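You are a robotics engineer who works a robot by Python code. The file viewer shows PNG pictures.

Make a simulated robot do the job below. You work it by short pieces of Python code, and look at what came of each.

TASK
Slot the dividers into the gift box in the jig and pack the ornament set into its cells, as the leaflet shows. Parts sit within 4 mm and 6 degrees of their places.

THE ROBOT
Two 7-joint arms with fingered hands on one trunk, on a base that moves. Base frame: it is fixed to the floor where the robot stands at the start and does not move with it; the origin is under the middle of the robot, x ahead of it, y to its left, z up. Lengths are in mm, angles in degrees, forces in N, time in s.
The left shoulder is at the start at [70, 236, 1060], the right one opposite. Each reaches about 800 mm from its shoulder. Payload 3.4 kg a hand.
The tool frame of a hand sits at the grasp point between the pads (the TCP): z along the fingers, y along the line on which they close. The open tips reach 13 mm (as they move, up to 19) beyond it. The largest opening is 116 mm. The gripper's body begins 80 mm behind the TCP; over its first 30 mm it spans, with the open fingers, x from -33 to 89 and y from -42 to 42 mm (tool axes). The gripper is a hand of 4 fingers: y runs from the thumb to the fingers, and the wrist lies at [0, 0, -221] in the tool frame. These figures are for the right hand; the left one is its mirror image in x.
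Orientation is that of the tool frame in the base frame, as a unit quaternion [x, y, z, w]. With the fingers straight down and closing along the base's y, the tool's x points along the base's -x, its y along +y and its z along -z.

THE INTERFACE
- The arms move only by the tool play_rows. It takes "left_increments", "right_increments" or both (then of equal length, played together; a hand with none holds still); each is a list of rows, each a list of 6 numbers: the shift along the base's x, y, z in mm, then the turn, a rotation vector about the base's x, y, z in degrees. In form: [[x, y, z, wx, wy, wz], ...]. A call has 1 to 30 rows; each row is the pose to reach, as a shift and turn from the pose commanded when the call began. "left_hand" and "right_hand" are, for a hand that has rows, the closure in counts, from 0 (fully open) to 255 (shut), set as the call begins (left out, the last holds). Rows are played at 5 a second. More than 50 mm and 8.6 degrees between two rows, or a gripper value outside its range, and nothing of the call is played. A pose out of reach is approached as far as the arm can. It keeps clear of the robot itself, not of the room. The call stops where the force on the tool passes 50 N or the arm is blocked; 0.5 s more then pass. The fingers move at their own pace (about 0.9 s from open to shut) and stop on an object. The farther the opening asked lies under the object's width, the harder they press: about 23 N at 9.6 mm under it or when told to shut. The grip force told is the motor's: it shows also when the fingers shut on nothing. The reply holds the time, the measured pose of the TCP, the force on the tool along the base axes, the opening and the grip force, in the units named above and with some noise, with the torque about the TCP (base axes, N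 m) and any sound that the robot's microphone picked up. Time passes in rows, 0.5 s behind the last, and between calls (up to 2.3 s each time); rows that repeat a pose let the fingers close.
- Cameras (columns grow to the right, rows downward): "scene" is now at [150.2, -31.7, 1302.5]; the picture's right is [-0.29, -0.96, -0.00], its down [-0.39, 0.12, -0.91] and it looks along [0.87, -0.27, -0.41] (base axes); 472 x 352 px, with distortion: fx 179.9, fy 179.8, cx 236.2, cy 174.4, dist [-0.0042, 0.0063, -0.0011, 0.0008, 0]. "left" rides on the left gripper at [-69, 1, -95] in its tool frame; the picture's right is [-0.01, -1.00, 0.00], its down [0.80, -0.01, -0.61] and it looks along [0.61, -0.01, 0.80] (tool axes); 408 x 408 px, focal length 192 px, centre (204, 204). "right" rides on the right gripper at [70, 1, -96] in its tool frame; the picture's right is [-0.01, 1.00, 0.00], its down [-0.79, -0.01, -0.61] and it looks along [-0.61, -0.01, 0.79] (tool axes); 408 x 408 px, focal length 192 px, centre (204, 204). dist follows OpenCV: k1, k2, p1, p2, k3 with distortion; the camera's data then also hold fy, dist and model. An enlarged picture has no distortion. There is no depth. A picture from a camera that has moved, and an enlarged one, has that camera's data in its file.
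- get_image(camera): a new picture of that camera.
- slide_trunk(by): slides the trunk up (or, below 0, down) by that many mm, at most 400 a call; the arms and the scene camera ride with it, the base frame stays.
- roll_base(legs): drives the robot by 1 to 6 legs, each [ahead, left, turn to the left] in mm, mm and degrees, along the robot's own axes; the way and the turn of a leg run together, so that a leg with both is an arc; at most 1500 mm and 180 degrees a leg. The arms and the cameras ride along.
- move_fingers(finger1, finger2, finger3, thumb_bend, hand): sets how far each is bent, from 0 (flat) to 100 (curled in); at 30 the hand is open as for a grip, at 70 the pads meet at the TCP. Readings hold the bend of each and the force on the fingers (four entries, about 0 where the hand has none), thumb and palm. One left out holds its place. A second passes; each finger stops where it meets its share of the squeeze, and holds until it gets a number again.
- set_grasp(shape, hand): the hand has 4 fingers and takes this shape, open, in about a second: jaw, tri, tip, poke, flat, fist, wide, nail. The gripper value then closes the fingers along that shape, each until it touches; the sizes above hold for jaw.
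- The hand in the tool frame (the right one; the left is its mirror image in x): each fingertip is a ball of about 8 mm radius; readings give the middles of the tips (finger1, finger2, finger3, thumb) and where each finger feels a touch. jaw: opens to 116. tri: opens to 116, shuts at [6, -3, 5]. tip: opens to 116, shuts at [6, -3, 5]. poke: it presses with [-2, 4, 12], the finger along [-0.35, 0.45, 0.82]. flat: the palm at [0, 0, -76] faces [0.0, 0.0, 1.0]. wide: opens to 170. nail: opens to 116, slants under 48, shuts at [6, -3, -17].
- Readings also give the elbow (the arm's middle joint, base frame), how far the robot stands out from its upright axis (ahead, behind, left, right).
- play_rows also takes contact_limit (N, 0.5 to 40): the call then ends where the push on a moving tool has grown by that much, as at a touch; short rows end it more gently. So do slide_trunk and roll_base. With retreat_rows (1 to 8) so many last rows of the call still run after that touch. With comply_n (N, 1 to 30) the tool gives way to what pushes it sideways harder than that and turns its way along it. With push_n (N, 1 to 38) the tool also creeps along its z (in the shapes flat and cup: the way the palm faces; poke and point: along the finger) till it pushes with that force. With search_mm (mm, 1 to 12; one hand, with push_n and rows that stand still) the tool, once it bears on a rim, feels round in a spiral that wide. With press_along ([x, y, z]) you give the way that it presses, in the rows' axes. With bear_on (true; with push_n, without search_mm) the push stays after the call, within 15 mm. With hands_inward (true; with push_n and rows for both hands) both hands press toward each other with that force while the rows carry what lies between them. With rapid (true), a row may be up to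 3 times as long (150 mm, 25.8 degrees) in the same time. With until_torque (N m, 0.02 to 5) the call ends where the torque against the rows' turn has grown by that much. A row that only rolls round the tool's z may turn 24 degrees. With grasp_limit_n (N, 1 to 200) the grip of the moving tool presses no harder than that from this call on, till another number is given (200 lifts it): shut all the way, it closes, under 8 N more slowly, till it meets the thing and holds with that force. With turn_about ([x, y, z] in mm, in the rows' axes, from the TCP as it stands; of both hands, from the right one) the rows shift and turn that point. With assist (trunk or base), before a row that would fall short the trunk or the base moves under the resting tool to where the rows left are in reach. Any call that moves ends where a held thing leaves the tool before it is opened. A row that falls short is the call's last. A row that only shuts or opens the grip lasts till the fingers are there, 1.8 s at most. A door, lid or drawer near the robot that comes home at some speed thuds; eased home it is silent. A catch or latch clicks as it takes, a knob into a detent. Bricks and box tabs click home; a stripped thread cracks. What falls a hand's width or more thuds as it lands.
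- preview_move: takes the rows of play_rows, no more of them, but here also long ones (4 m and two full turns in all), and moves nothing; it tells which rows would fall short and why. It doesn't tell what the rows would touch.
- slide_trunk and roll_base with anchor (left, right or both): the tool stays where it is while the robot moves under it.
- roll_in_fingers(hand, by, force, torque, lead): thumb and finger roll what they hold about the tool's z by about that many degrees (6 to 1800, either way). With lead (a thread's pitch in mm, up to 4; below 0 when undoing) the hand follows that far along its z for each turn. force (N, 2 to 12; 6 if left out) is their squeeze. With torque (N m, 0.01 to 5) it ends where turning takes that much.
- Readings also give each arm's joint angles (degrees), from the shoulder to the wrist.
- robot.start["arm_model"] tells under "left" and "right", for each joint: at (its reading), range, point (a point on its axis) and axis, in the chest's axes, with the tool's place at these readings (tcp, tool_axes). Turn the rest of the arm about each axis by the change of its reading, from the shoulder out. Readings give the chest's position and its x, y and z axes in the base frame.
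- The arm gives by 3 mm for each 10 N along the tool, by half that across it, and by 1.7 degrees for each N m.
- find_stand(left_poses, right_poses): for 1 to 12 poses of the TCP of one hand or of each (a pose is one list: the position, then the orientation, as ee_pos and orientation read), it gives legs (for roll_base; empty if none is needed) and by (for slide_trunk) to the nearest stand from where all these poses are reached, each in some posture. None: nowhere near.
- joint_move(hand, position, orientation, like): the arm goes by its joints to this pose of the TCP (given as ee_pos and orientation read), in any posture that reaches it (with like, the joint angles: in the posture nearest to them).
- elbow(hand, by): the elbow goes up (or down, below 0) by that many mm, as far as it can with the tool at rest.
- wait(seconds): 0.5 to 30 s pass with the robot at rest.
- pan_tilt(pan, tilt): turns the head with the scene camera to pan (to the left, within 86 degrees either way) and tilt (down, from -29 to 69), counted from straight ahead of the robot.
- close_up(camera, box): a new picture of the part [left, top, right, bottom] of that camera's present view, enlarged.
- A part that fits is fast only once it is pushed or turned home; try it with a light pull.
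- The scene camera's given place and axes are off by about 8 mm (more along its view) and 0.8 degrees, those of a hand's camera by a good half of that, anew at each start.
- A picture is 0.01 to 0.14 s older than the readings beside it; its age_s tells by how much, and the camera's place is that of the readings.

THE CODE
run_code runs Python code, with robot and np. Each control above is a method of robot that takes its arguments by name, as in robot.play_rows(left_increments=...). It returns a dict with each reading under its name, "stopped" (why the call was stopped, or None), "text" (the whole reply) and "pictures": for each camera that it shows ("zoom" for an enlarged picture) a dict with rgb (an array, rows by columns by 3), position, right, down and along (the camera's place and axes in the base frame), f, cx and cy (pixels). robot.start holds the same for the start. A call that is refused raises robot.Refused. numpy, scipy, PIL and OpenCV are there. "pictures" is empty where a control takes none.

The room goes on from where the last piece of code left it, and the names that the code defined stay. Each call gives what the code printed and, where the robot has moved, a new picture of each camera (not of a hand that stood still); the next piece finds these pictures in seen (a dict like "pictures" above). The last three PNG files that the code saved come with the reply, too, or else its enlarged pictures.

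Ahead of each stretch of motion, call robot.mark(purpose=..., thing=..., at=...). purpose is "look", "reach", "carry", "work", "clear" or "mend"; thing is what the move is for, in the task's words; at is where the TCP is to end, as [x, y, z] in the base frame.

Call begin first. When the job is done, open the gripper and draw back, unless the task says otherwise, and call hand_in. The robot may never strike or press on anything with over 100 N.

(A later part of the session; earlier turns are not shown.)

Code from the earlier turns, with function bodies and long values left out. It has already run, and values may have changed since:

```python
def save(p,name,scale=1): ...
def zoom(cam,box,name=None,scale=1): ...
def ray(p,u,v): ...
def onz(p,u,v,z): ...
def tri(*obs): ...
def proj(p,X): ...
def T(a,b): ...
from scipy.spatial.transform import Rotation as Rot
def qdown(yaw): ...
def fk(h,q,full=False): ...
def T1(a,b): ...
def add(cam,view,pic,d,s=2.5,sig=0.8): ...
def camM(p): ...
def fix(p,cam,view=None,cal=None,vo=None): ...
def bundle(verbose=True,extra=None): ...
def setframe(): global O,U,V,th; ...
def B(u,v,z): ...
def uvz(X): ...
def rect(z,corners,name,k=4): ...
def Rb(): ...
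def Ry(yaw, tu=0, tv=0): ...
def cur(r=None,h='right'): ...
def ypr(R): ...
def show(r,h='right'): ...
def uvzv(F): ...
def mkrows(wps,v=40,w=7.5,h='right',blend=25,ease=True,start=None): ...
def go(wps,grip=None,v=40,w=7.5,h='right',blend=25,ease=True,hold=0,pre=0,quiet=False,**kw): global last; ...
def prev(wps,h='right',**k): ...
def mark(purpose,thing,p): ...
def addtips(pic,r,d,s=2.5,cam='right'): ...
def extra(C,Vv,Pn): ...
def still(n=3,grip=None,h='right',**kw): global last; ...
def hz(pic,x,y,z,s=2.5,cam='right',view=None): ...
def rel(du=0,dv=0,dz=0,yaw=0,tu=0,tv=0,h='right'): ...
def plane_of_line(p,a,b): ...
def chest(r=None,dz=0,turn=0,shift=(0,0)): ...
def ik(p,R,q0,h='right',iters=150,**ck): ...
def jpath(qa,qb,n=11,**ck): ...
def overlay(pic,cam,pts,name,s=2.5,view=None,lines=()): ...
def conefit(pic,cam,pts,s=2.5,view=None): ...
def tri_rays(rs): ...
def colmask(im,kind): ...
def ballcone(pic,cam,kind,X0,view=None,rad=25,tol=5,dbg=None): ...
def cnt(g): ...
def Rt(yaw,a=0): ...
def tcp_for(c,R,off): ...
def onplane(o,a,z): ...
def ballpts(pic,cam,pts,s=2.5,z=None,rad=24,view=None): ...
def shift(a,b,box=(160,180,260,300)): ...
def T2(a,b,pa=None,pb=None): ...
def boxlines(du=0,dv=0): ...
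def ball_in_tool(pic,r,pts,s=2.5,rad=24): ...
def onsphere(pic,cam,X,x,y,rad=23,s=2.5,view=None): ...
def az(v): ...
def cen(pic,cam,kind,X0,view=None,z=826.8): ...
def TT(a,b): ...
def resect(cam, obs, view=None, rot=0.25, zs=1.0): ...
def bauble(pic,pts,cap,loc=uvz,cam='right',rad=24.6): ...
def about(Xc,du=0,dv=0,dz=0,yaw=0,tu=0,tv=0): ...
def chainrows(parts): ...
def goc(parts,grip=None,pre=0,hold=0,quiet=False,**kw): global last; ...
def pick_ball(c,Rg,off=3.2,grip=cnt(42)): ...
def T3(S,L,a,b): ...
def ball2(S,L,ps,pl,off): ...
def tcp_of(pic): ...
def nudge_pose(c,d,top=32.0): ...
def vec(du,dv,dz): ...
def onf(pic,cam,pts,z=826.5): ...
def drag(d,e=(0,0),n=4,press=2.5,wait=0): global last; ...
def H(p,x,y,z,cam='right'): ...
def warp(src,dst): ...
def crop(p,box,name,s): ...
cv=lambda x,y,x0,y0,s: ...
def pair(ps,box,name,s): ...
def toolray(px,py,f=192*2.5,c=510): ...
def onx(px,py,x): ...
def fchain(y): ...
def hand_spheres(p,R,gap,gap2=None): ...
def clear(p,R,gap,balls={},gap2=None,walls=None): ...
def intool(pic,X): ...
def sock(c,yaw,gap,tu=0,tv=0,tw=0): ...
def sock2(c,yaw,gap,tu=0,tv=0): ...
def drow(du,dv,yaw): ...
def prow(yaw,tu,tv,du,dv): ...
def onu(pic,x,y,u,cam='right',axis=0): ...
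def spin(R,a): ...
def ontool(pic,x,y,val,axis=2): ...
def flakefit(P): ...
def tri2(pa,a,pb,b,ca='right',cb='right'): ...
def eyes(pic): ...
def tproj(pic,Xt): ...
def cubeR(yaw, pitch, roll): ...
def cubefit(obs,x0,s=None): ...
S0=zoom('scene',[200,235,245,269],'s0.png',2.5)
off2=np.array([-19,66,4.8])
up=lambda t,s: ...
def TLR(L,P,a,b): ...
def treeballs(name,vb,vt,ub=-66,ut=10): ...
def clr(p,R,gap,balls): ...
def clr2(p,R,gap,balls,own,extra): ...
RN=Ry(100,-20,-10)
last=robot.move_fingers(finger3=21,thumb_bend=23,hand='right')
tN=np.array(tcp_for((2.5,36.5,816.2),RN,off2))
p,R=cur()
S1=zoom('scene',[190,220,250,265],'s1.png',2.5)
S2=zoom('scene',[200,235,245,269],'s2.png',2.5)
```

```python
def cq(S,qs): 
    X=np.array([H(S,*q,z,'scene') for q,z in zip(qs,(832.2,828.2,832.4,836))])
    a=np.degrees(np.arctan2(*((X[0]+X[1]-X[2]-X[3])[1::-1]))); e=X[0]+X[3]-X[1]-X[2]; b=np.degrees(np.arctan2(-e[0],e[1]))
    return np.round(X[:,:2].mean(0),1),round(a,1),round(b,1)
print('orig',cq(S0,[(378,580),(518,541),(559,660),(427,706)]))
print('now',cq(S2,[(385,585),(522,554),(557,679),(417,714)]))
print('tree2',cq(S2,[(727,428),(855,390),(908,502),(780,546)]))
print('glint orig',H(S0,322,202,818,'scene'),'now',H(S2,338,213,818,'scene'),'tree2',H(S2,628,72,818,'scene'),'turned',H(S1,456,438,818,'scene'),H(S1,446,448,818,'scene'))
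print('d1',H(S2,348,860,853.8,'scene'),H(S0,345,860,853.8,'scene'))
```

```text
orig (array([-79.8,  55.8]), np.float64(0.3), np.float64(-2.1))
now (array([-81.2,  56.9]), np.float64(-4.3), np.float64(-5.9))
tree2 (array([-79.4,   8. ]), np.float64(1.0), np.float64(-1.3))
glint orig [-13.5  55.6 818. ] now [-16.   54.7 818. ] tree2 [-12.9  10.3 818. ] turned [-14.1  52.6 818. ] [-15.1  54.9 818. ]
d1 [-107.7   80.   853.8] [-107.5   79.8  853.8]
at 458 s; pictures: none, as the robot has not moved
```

```python
go([(tuple(tN+[1.2,14,0.3]),RN)],v=1.3,ease=False,contact_limit=1.5)
p,R=cur(); print('f2',uvz(p+R.apply(off2)))
S2=zoom('scene',[200,235,245,269],'s2.png',2.5)
```

```text
t 459.2 uvz [ 67.9  46.1 837. ] yaw,tu,tv [100.9 -20.6 -10.2] F [ 0.2 -0.1  0.2] M [ -4.  20. -20.] gap 121.3 grip 0.0 stop: None
   tips [[19.2, 66.0, 4.9], [-19.4, 66.1, 4.9], [-19.1, -74.6, 1.8], [18.4, -70.2, 2.0]] ff [0.0, 0.0, 0.1, 0.1, 0.0, 0.0] q [63.0, 44.0, -94.0, 97.0, -125.0, 90.0, 75.0] elb [ -33.8 -154.5 1152.5]
    ["right joints allow a turn about the tool's z of: [120.0, -250.0]"]
f2 [  1.6  49.4 818.6]
at 459 s; pictures: scene, s2.png
```

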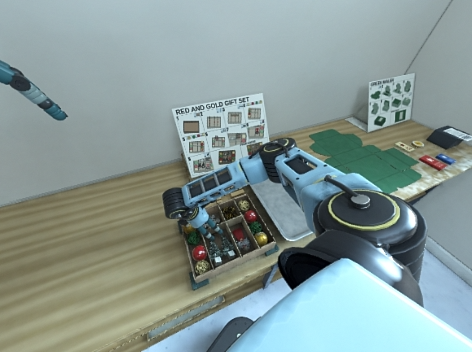

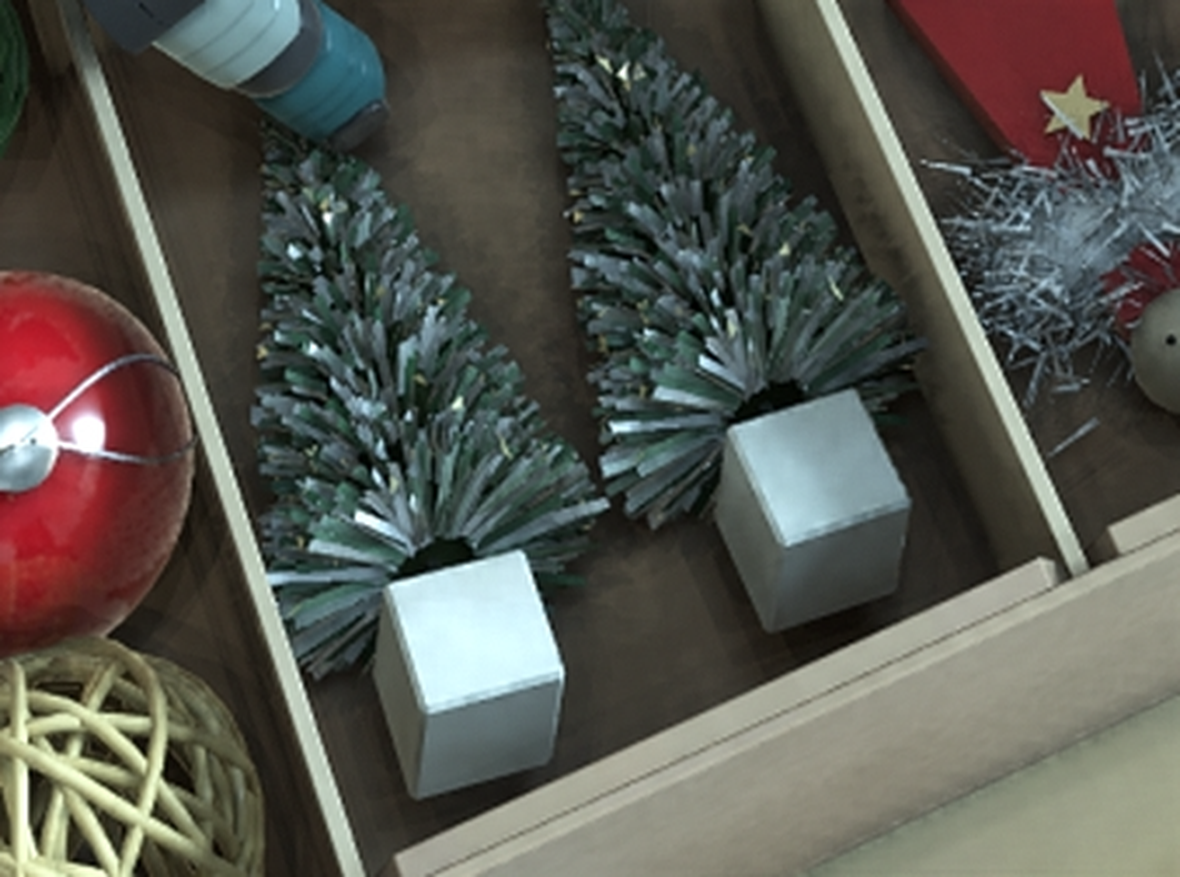

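```python
print('now',cq(S2,[(387,585),(524,549),(564,672),(426,713)]))
print('glint',H(S2,327,216,818,'scene'))
S3=zoom('scene',[195,215,275,275],'s3.png',2.5)
```

```text
now (array([-81. ,  56.1]), np.float64(-2.1), np.float64(-3.7))
glint [-15.8  56.2 818. ]
at 459 s; pictures: s3.png
```

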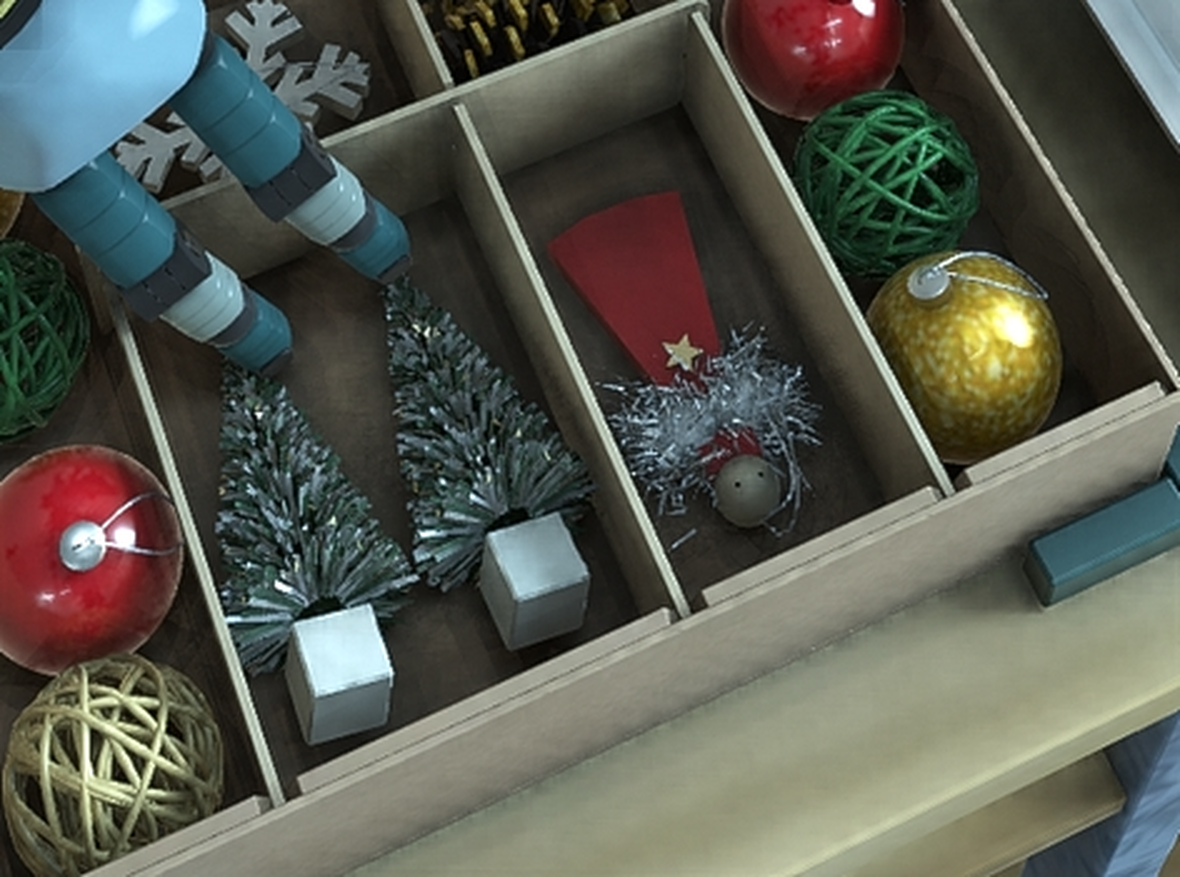

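```python
p0=uvz(cur()[0])
mark('clear','first tree',(68,56,905))
go([((p0[0]+1,p0[1]-4,p0[2]+4),RN),((p0[0]+1,p0[1]+0,p0[2]+22),RN),((p0[0],p0[1]+5,p0[2]+45),RN),((68,56,905),Ry(97,-14,-6))],v=10,blend=6)
S2=zoom('scene',[200,235,245,269],'s2.png',2.5)
S3=zoom('scene',[170,200,230,290],'s3.png',2.5)
P1=robot.get_image(camera='right')['pictures']['right']; save(P1,'r1.png',2.5)
```

```text
t 461.5 uvz [ 69.6  57.2 905.2] yaw,tu,tv [ 97.7 -14.   -6.5] F [ 0.  -0.6  0.2] M [18. 14. 10.] gap 121.4 grip 0.1 stop: None
   tips [[19.2, 66.0, 4.9], [-19.4, 66.1, 4.9], [-18.9, -74.4, 0.9], [18.4, -70.2, 2.0]] ff [0.0, 0.0, 0.0, 0.1, 0.0, 0.0] q [68.0, 50.0, -87.0, 106.0, -116.0, 93.0, 74.0] elb [ -33.  -183.  1177.6]
    ["right joints allow a turn about the tool's z of: [100.0, -250.0]"]
at 461 s; pictures: scene, right, s2.png, s3.png, r1.png
```

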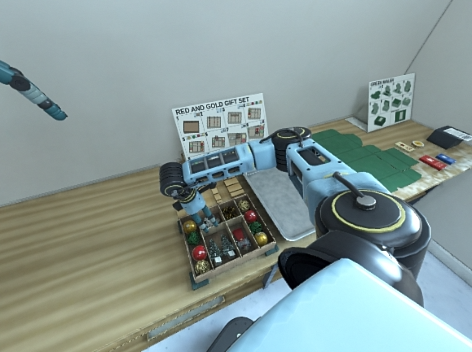

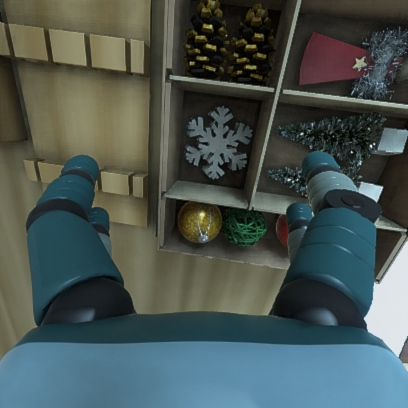

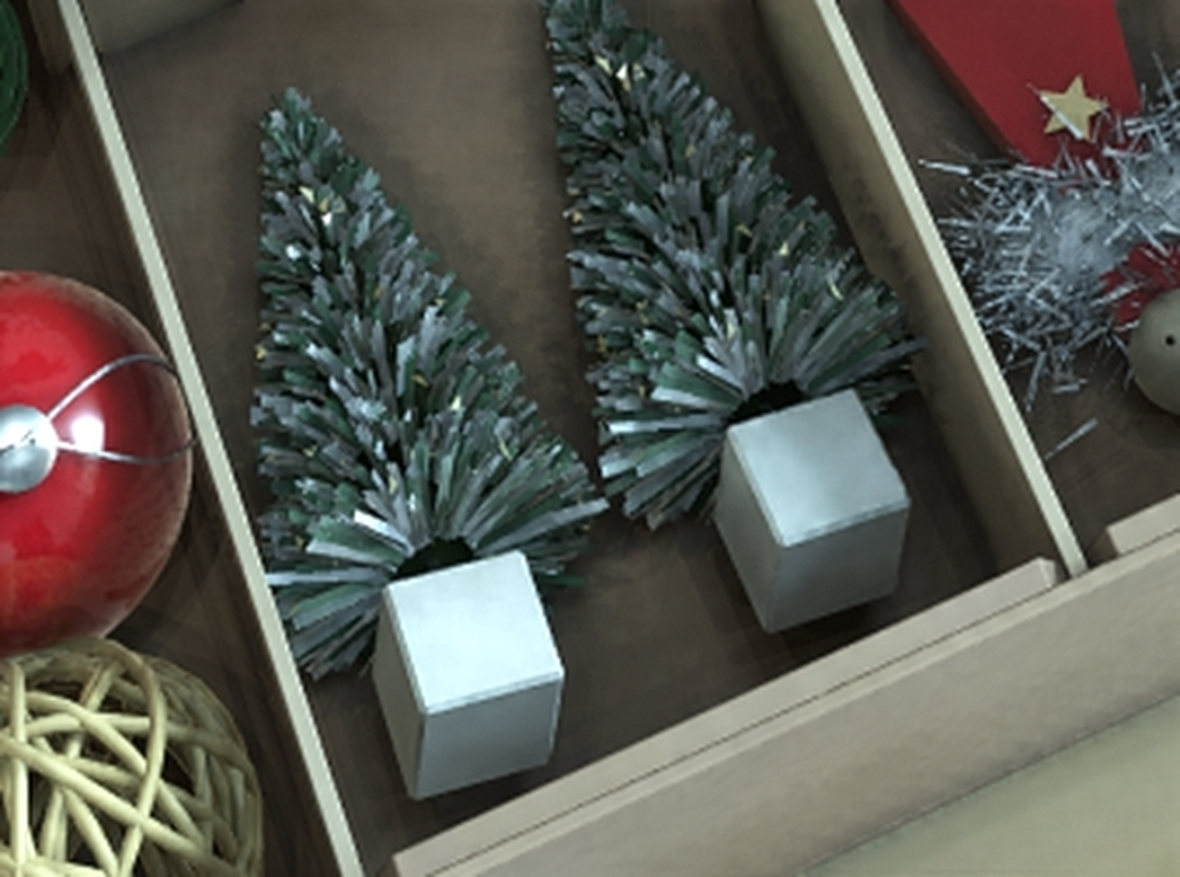

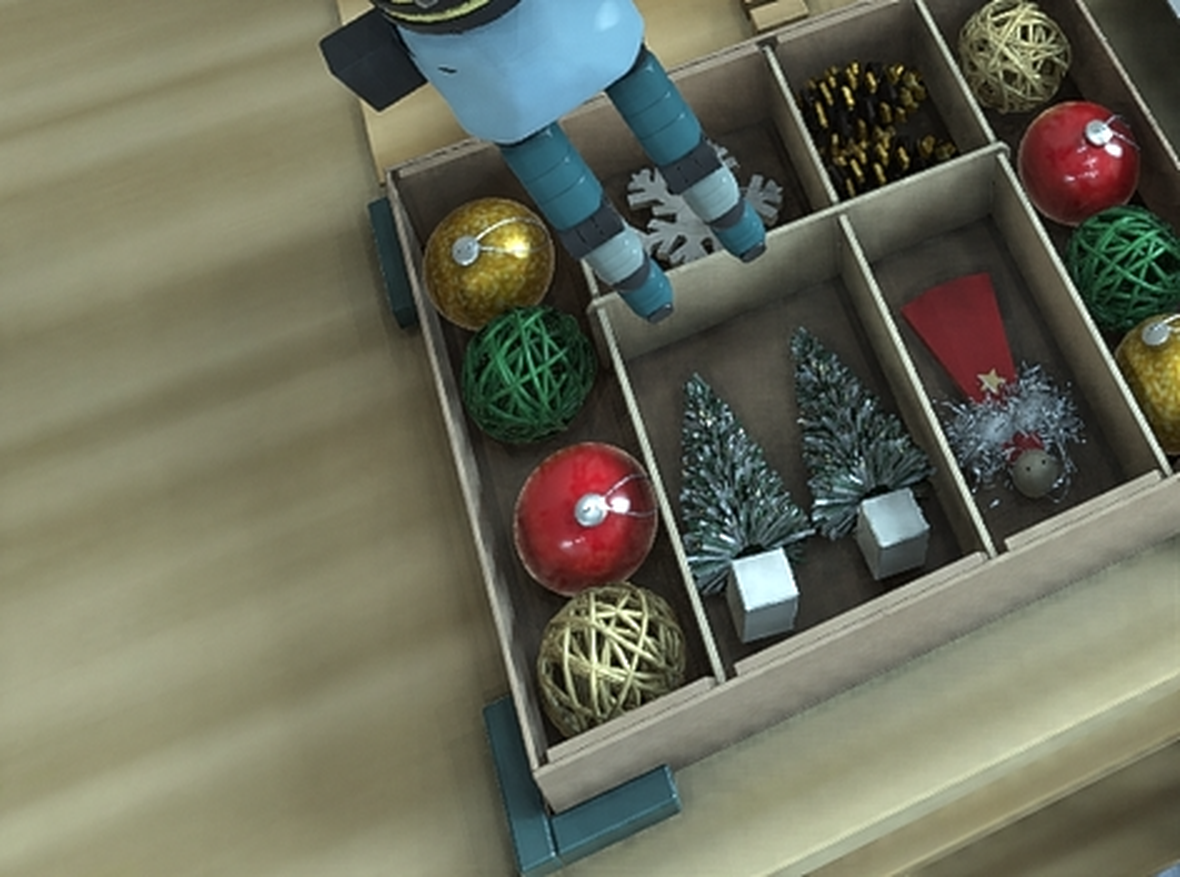

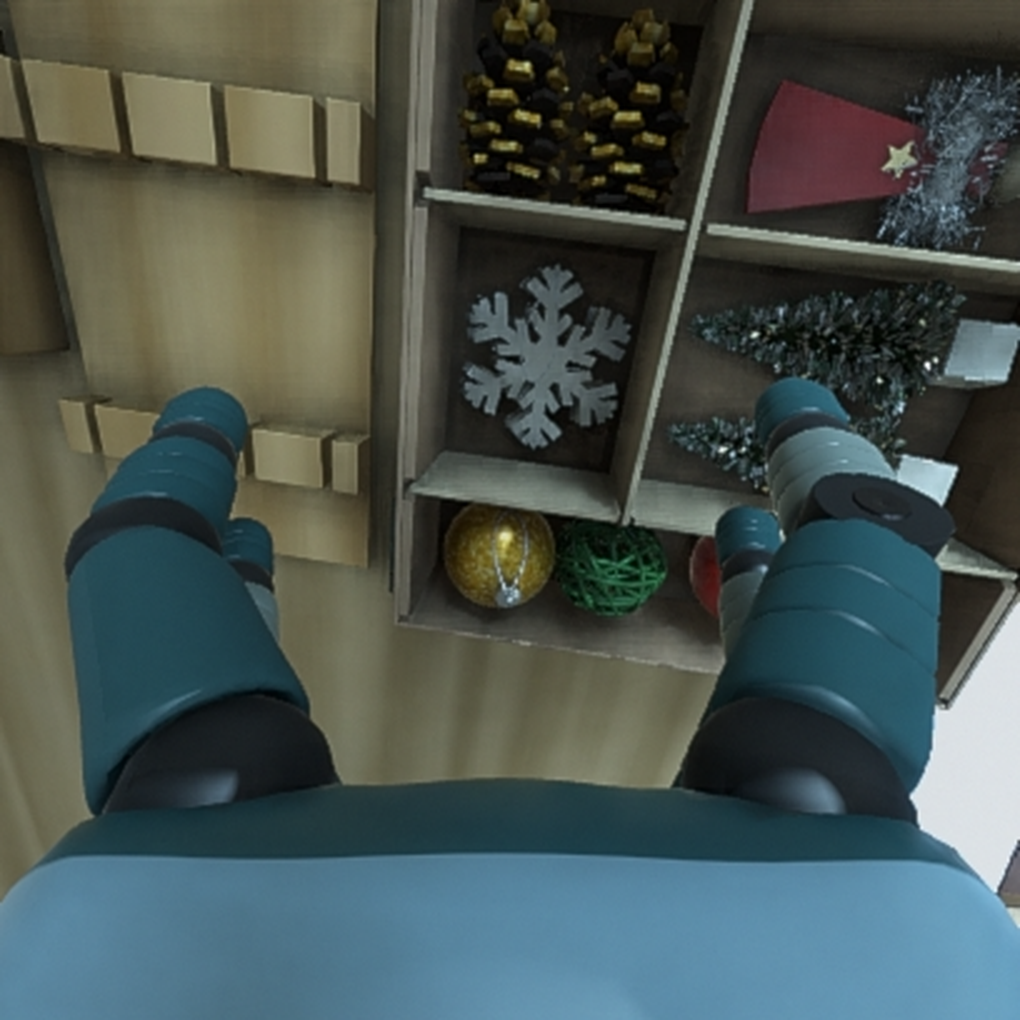

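```python
print('tree tips right',H(P1,668,433,807),H(P1,692,324,807),'cross',H(P1,667,345,853.8),'d1',H(P1,520,505,853.8),'d2',H(P1,850,247,853.8))
print('scene tips',H(S2,287,92,807,'scene'))
SA=zoom('scene',[180,212,222,243],'sa.png',2.5)
SBb=zoom('scene',[182,238,224,278],'sb.png',2.5)
SC=zoom('scene',[230,198,290,250],'sc.png',2.5)
```

```text
tree tips right [  9.3  56.7 807. ] [ 11.2  12.1 807. ] cross [ 29.5  19.5 853.8] d1 [ 68.1  81.5 853.8] d2 [-14.9 -13.6 853.8]
scene tips [  8.7  55.2 807. ]
at 461 s; pictures: sa.png, sb.png, sc.png
```

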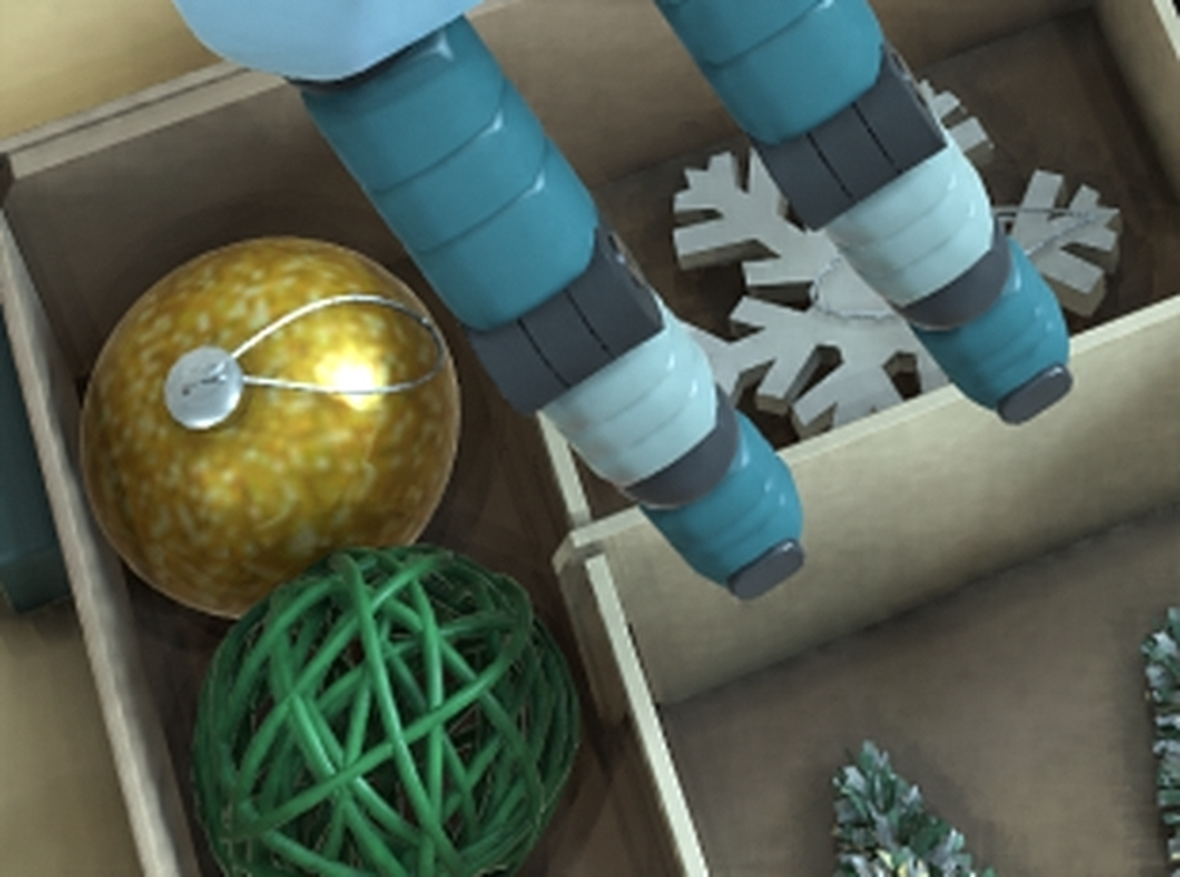

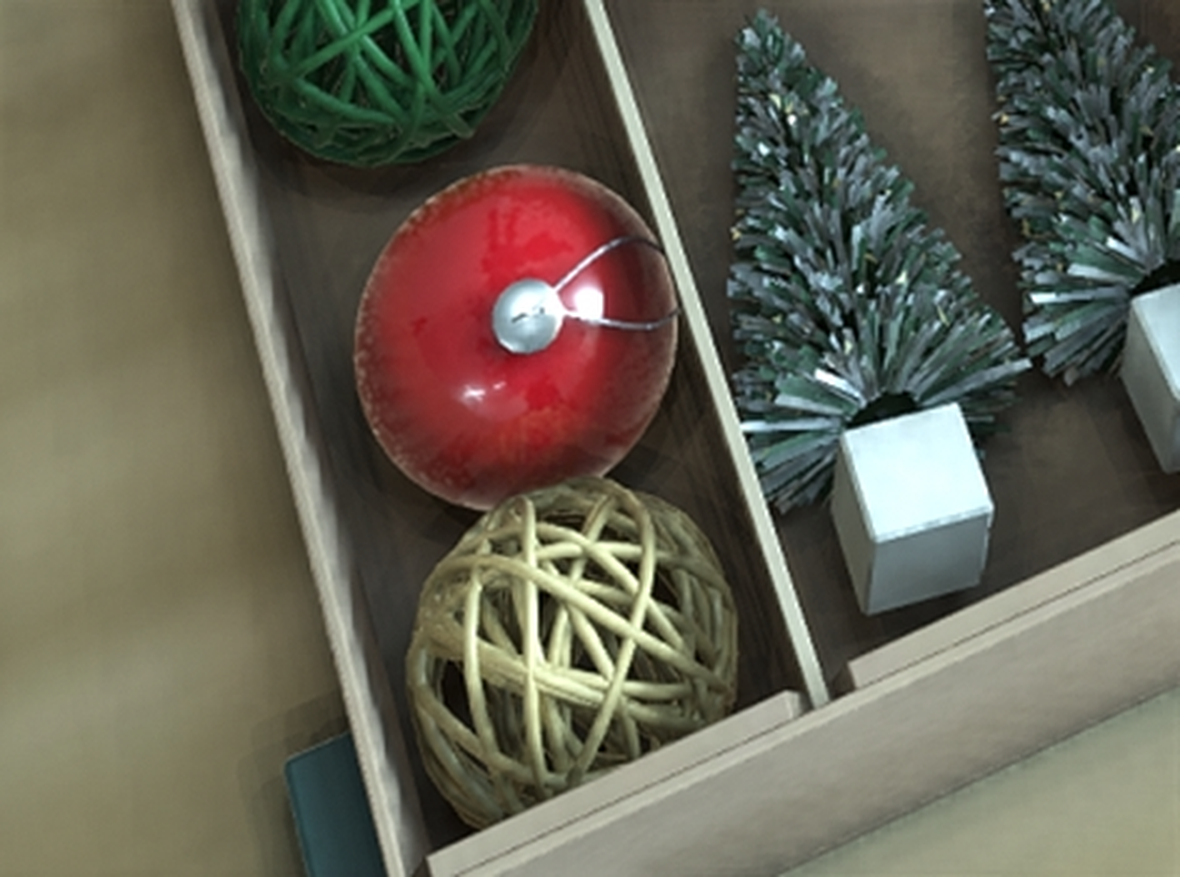

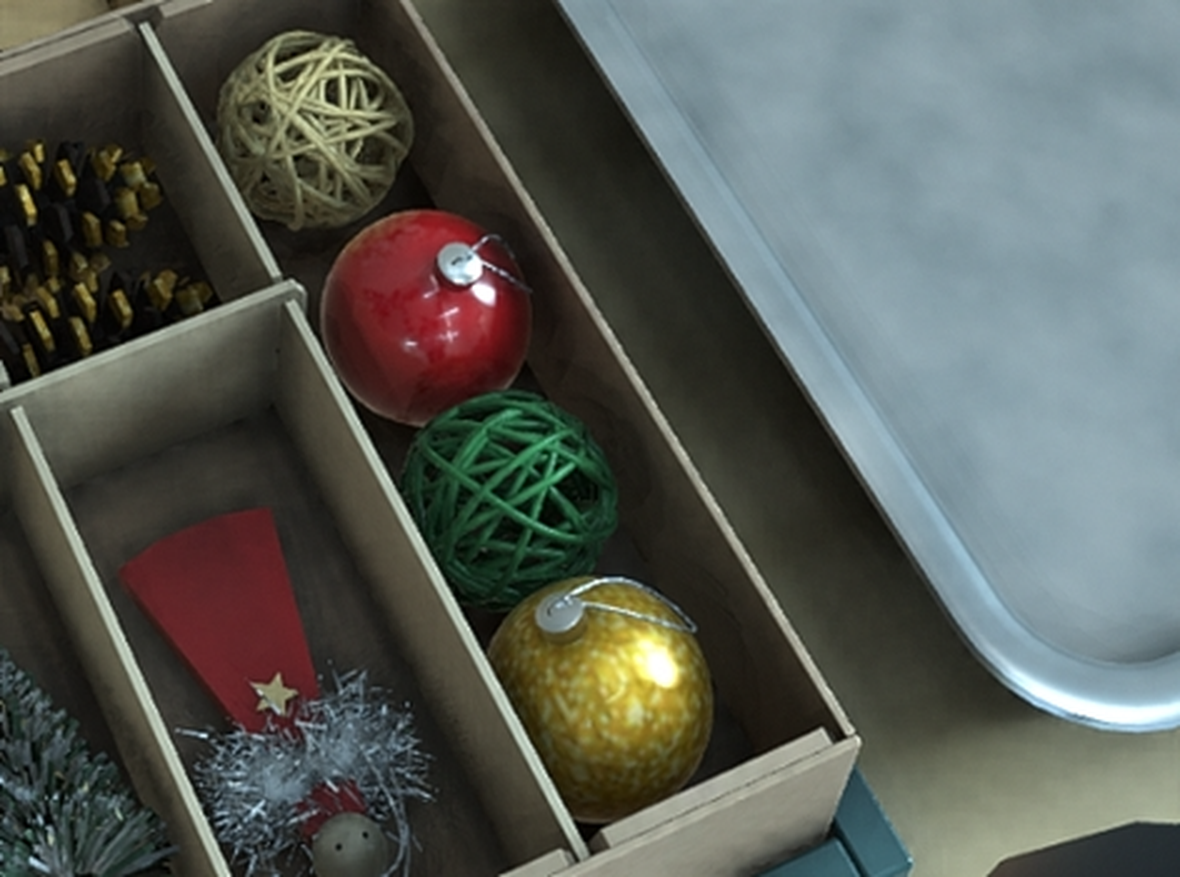

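```python
obs=[(SA,577,520,(None,80.7,853.8)),(SA,600,560,(None,80.7,853.8)),(SA,696,870,(None,80.7,853.8)),(SBb,597,5,(None,80.7,853.8)),(SBb,820,700,(None,80.7,853.8)),
(SC,147,28,(None,-80.6,853.8)),(SC,275,278,(None,-80.6,853.8)),(SC,292,305,(None,-80.6,853.8)),(SC,583,855,(None,-80.6,853.8)),(SC,18,412,(None,-13.7,853.8)),(SC,222,875,(None,-13.7,853.8)),
(SA,800,460,(29.3,None,853.8)),(SA,1170,308,(29.3,None,853.8)),(SC,100,362,(29.3,None,853.8)),(SC,270,291,(29.3,None,853.8)),
(SBb,428,857,(-107.2,None,854.2)),(SBb,785,691,(-107.2,None,854.2)),(SBb,849,662,(-107.2,None,854.2)),(SC,822,728,(-107.2,None,854.2)),(SC,603,828,(-107.2,None,854.2)),(SA,14,180,(107.2,None,854.2)),(SA,250,94,(107.2,None,854.2))]
locS=resect('scene',obs,rot=0.6,zs=3)
def baub(pic,pts,cap,loop,loc,cam,rad=24.6):
    o,a,ang=conefit(pic,cam,pts); Xc=o+a*rad/np.sin(ang)
    # put the centre at the known height in the box's frame
    t=np.linalg.norm(Xc-o); t+=(827.9-loc(Xc)[2])/(loc(Xc+a)[2]-loc(Xc)[2]); Xf=o+a*t; k=t/np.linalg.norm(Xc-o)
    s='free %s floor %s r %.1f'%(np.round(loc(Xc),1),np.round(loc(Xf)[:2],1),rad*k)
    if cap is not None:
        d=loc(Xc+30*onsphere(pic,cam,Xc,*cap,rad=28.5))-loc(Xc); d/=np.linalg.norm(d)
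        s+=' | lean +u %.1f +v %.1f'%tuple(np.degrees(np.arcsin(d[:2])))
        if loop is not None:
            e=loc(Xc+30*onsphere(pic,cam,Xc,*loop,rad=LOOPR))-loc(Xc); e/=np.linalg.norm(e)
            ax=np.cross(d,[0,0,1]); e2=Rot.from_rotvec(ax/max(np.linalg.norm(ax),1e-9)*np.arccos(d[2])).apply(e)
            s+=' | loop yaw %.1f (polar %.0f)'%(np.degrees(np.arctan2(e2[0],-e2[1])),np.degrees(np.arccos(e2[2])))
    print(s); return Xc
LOOPR=28
print('left gold'); baub(SA,[(82,440),(110,340),(180,268),(280,236),(380,270),(445,345),(460,420),(435,505),(130,565),(200,613),(95,505)],(203,387),(345,343),locS,'scene')
print('left red'); baub(SBb,[(355,360),(380,270),(440,198),(530,164),(610,190),(660,245),(678,320),(655,405),(610,465),(470,508),(400,465),(365,410)],(527,315),(630,283),locS,'scene')
print('right red'); baub(SC,[(321,315),(340,255),(385,218),(430,209),(480,226),(515,262),(531,315),(520,365),(400,423),(355,398),(330,360)],(459,263),(505,260),locS,'scene')
print('right gold'); baub(SC,[(488,655),(515,610),(560,582),(690,635),(713,700),(700,755),(660,805),(600,823)],(559,612),(640,602),locS,'scene')
print('left green'); baub(SA,[(192,750),(215,660),(280,585),(350,548),(440,548),(520,590),(570,670),(580,730),(560,810),(205,820)],None,None,locS,'scene',rad=25)
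print('left straw'); baub(SBb,[(405,665),(425,580),(480,515),(580,477),(650,497),(710,555),(738,640),(420,745),(470,825)],None,None,locS,'scene',rad=25)
print('right straw'); baub(SC,[(217,115),(240,62),(300,31),(360,48),(400,88),(414,130),(390,190),(345,222),(295,230),(250,205),(225,165)],None,None,locS,'scene',rad=25)
print('right green'); baub(SC,[(402,480),(425,428),(470,398),(520,391),(570,412),(607,455),(619,500),(598,560),(480,607),(440,570)],None,None,locS,'scene',rad=25)
```

```text
box offset [-0.75, 0.28, -1.55, 0.47, -0.7, 0.61] rms 1.5
left gold
free [ 76.2 114.4 824.5] floor [ 74.3 114.3] r 24.5 | lean +u -13.4 +v 12.1 | loop yaw -2.2 (polar 38)
left red
free [-32.  106.5 822.7] floor [-34.1 106.4] r 24.4 | lean +u -17.7 +v -5.1 | loop yaw -2.6 (polar 36)
right red
free [  21.8 -114.9  829.7] floor [  22.7 -115.5] r 24.7 | lean +u -9.0 +v -8.0 | loop yaw -6.3 (polar 27)
right gold
free [ -73.2 -107.8  825.3] floor [ -74.1 -107. ] r 24.5 | lean +u 22.2 +v 12.4 | loop yaw -11.7 (polar 36)
left green
free [ 38.4 111.9 802.8] floor [ 25.8 111.2] r 24.0
left straw
free [-75.1 112.8 805.3] floor [-82.5 112.2] r 24.1
right straw
free [  95.8 -122.6  801.5] floor [  80.3 -113.8] r 24.0
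right green
free [ -10.8 -123.8  792.3] floor [ -25.7 -112. ] r 23.7
at 461 s; pictures: none, as the robot has not moved
```

```python
RB=Ry(90,-6,0); offN=np.array([-19,0,14.])
t_=tcp_for((68.4,120.3,856.4),RB,offN); print(np.round(t_,1))
mark('mend','left gold bauble',t_)
go([((t_[0],t_[1]-14,906),Ry(92,-8,-2)),((t_[0],t_[1],897),RB)],grip=255,grasp_limit_n=10,v=9,blend=8,hold=1)
Rz=zoom('right',[130,130,290,290],'rz.png',2.5)
SA=zoom('scene',[180,212,222,243],'sa.png',2.5)
```

```text
[ 68.4 102.9 872.3]
t 463.6 uvz [ 68.2 104.1 896.3] yaw,tu,tv [90.3 -6.   0.1] F [ 0.  -0.1 -0.1] M [-10.  -2.   0.] gap 66.1 grip 0.1 stop: None
   tips [[18.7, 43.1, 4.7], [-18.6, 43.3, 5.5], [-19.3, -41.9, 5.3], [17.3, -38.8, 4.9]] ff [0.0, 0.1, 0.0, 0.0, 0.0, 0.1] q [65.0, 45.0, -83.0, 98.0, -110.0, 88.0, 77.0] elb [ -30.4 -157.4 1167.1]
    ["right joints allow a turn about the tool's z of: [100.0, -250.0]"]
at 464 s; pictures: scene, right, rz.png, sa.png
```

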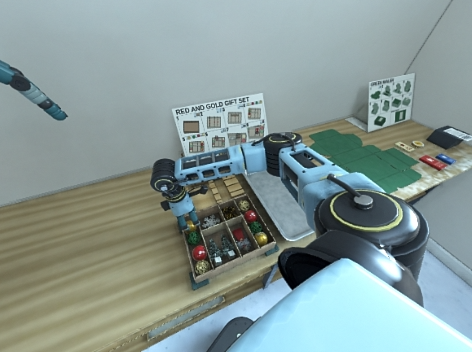

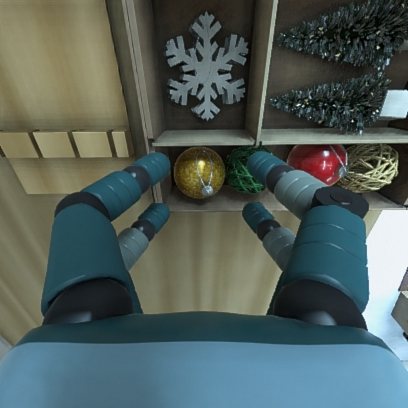

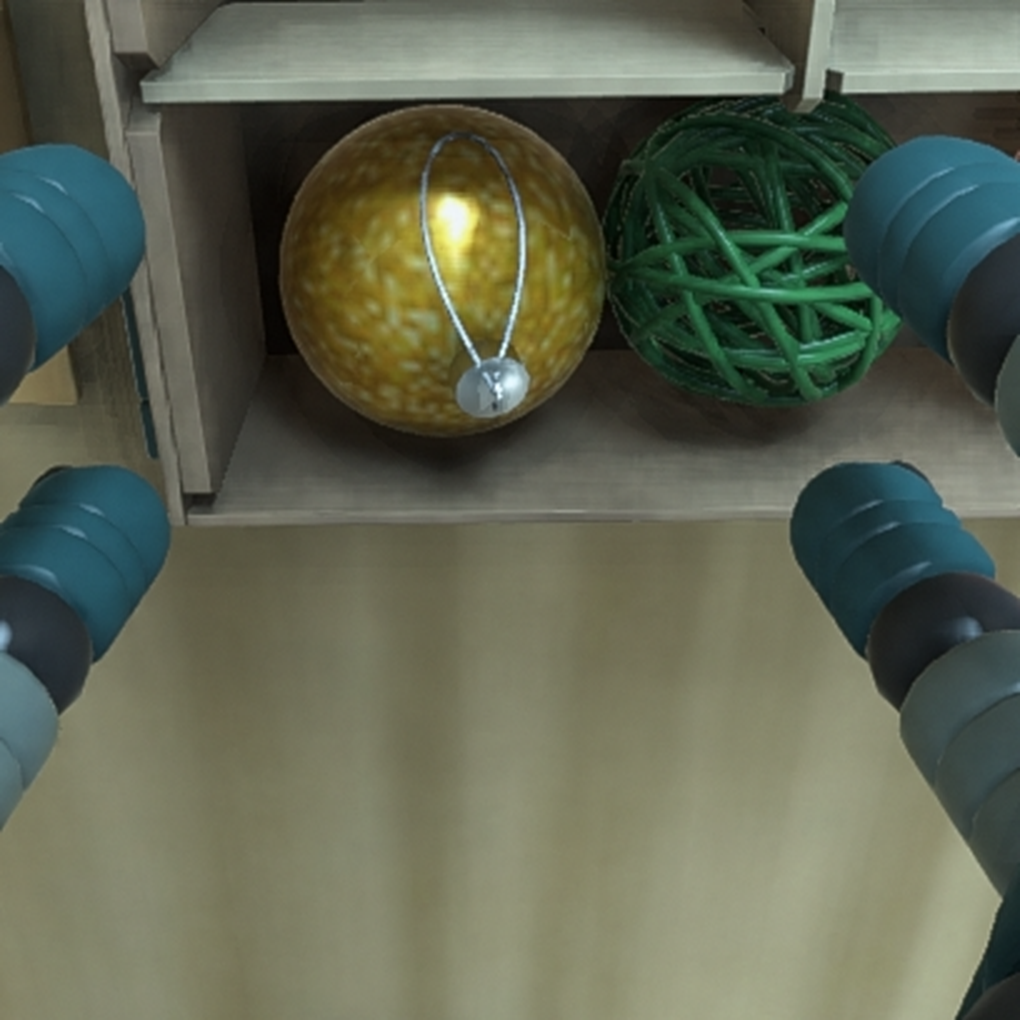

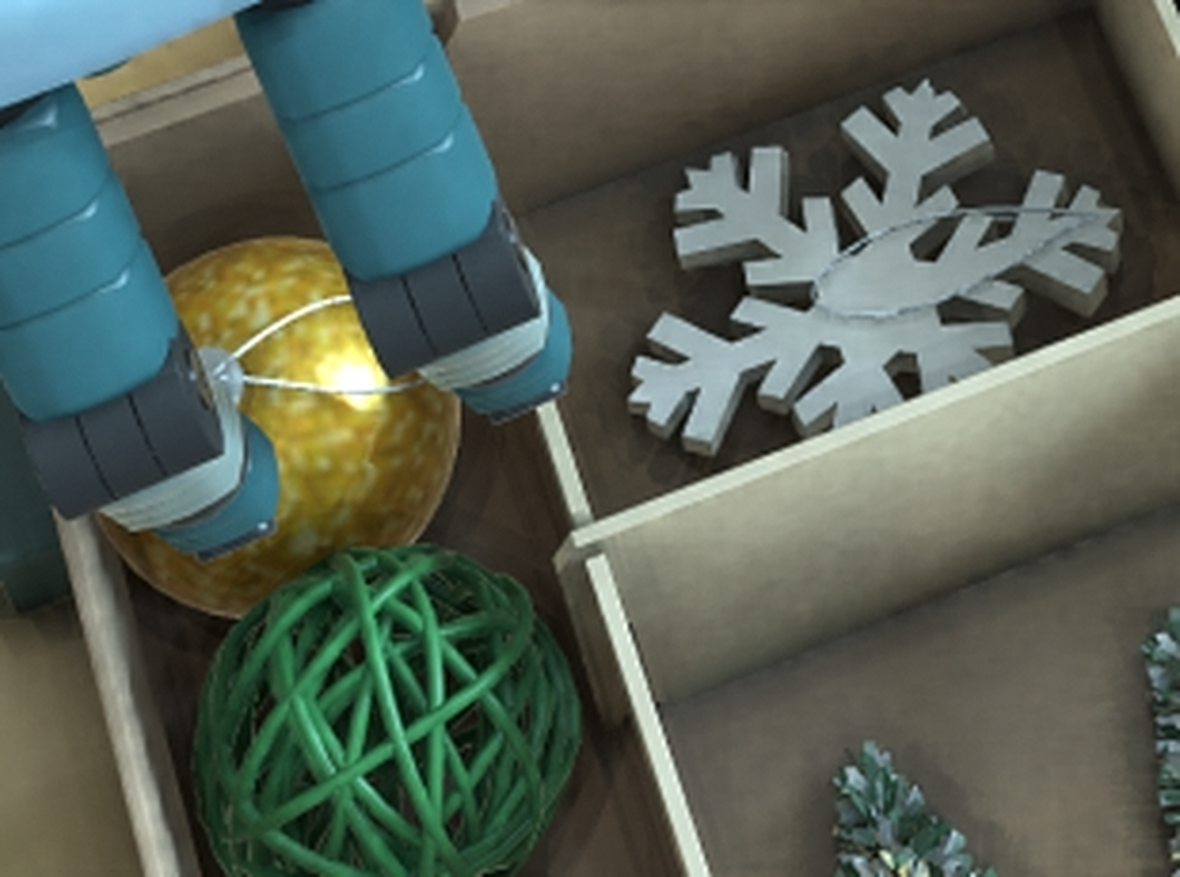

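```python
obs=[(Rz,150,93,(None,80.7,853.8)),(Rz,780,84,(None,80.7,853.8)),(Rz,1000,78,(None,80.7,853.8)),(Rz,825,5,(29.3,None,853.8)),(Rz,812,95,(29.3,None,853.8)),
(Rz,159,135,(107.2,None,854.2)),(Rz,214,492,(107.2,None,854.2)),(Rz,300,524,(None,141.5,855.2)),(Rz,780,520,(None,141.5,855.2))]
locR=resect('right',obs,rot=0.5,zs=1.5)
Xg=baub(Rz,[(280,270),(300,190),(360,127),(445,103),(530,125),(588,190),(607,265),(590,345),(545,402),(440,437),(360,412),(303,352)],(492,387),(472,235),locR,'right')
print('cam frame',uvz(Xg),'cap',H(Rz,492,387,855.2), 'box',locR(B(*H(Rz,492,387,855.2))))
baub(Rz,[(607,245),(625,170),(680,115),(860,110),(895,335),(850,385),(780,407),(700,393),(640,345)],None,None,locR,'right',rad=24);
```

```text
box offset [1.41, -0.07, 0.04, -0.06, 0.03, 0.7] rms 0.4
free [ 74.4 114.7 827.2] floor [ 74.4 114.4] r 24.5 | lean +u -13.8 +v 11.1 | loop yaw 2.9 (polar 43)
cam frame [ 74.4 115.5 827.1] cap [ 67.5 120.4 855.2] box [ 67.6 119.6 855.3]
free [ 25.6 113.3 822.7] floor [ 26.8 111.4] r 23.3
at 464 s; pictures: none, as the robot has not moved
```

```python
t_=np.array(tcp_for((67.8,120.3,856.4),RB,offN))
go([(tuple(t_+[0,0,3.5]),RB)],v=5,contact_limit=1.2,hold=1)
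Rz=zoom('right',[130,130,290,290],'rz.png',2.5)
SA=zoom('scene',[180,212,222,243],'sa.png',2.5)
```

```text
t 467.2 uvz [ 68.8 101.6 876.2] yaw,tu,tv [90.3 -6.1  0.3] F [0.  0.3 0.7] M [ -6. -22.  10.] gap 0.0 grip 9.8 stop: None
   tips [[19.8, 6.8, 4.6], [-18.9, 6.1, 4.7], [-18.8, -4.9, 3.5], [18.2, -4.1, 3.3]] ff [0.0, 0.0, 0.0, 0.0, 0.1, 0.0] q [64.0, 45.0, -84.0, 96.0, -112.0, 86.0, 77.0] elb [ -29.  -156.9 1160. ]
    ["right joints allow a turn about the tool's z of: [100.0, -250.0]"]
at 467 s; pictures: scene, right, rz.png, sa.png
```

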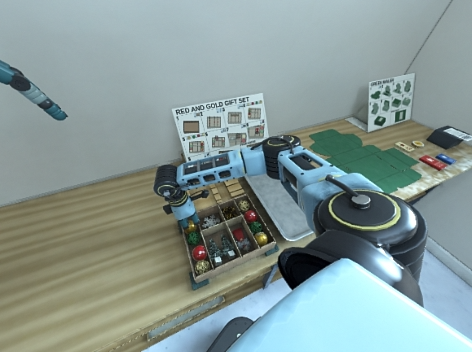

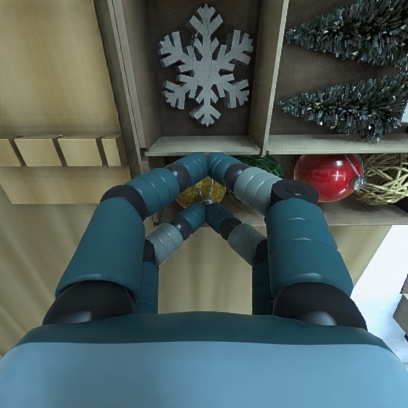

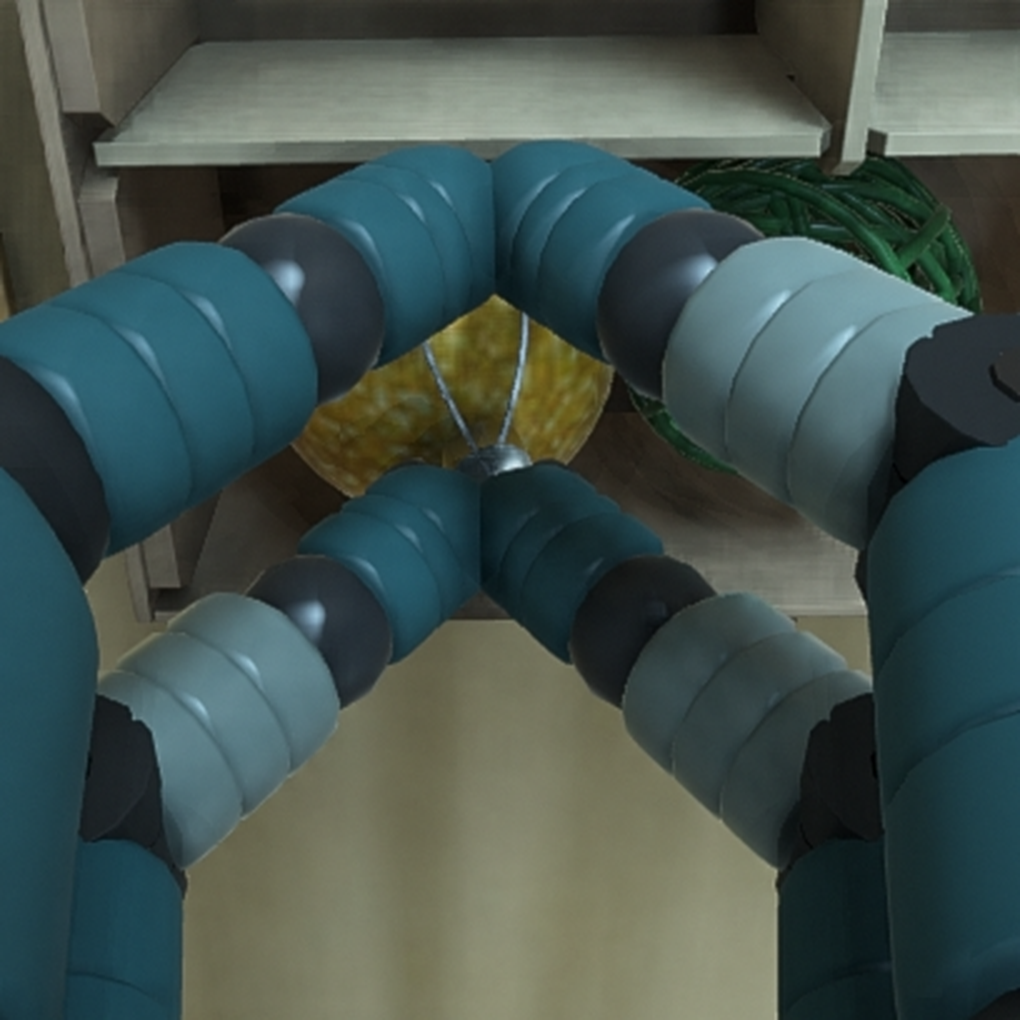

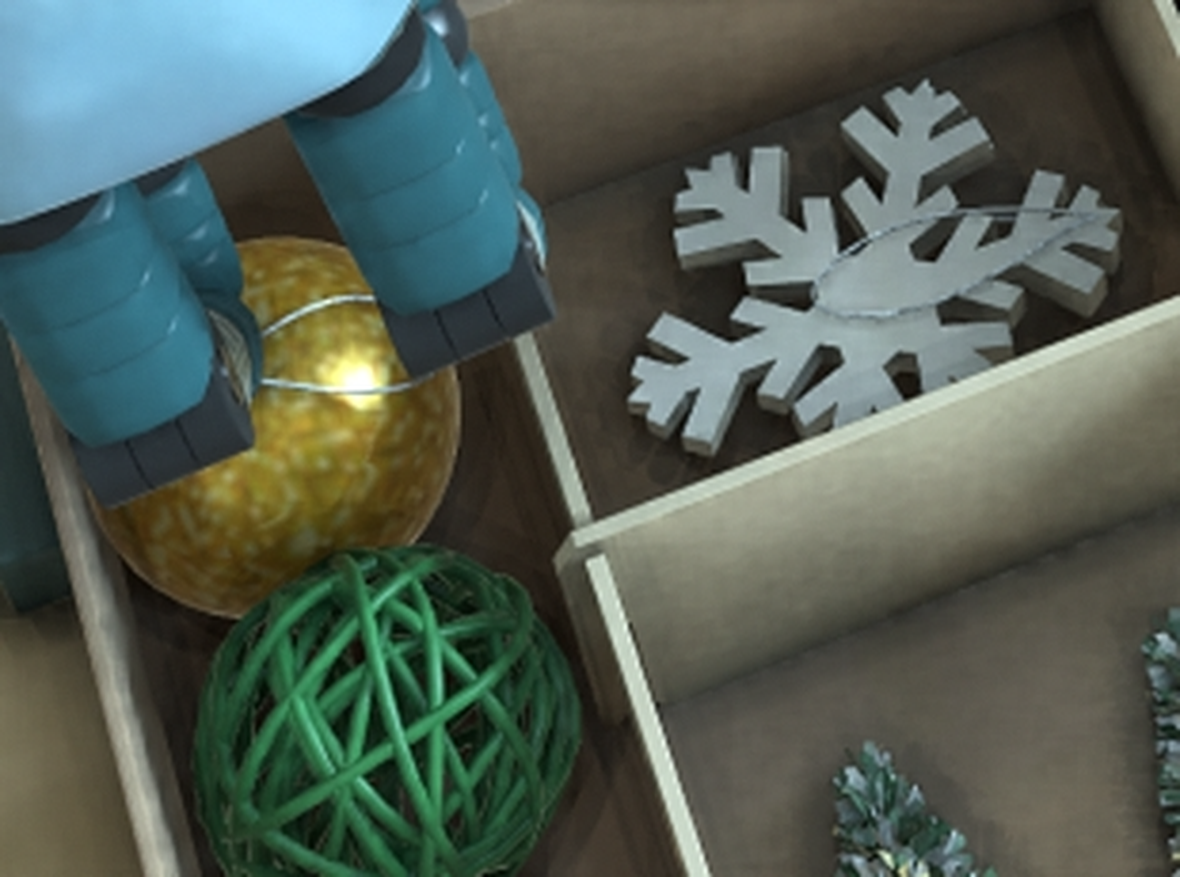

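```python
mark('mend','left gold bauble',t_+[12.7,-10.8,0])
drag((12.7,-10.8),n=8,press=1.8,wait=4)
Rz=zoom('right',[130,130,290,290],'rz.png',2.5)
SA=zoom('scene',[180,212,222,243],'sa.png',2.5)
```

```text
t 469.9 uvz [ 79.1  90.8 873.4] yaw,tu,tv [89.9 -6.   0.1] F [0.1 0.6 2.3] M [71. 54.  0.] gap 0.0 grip 9.9 stop: None
   tips [[19.8, 6.8, 4.6], [-18.9, 6.1, 4.7], [-18.8, -4.9, 3.5], [18.2, -4.1, 3.3]] ff [0.0, 0.0, 0.0, 0.0, 0.0, 0.0] q [63.0, 46.0, -83.0, 94.0, -111.0, 85.0, 74.0] elb [ -29.5 -158.9 1164. ]
    ["right joints allow a turn about the tool's z of: [100.0, -250.0]"]
at 470 s; pictures: scene, right, rz.png, sa.png
```

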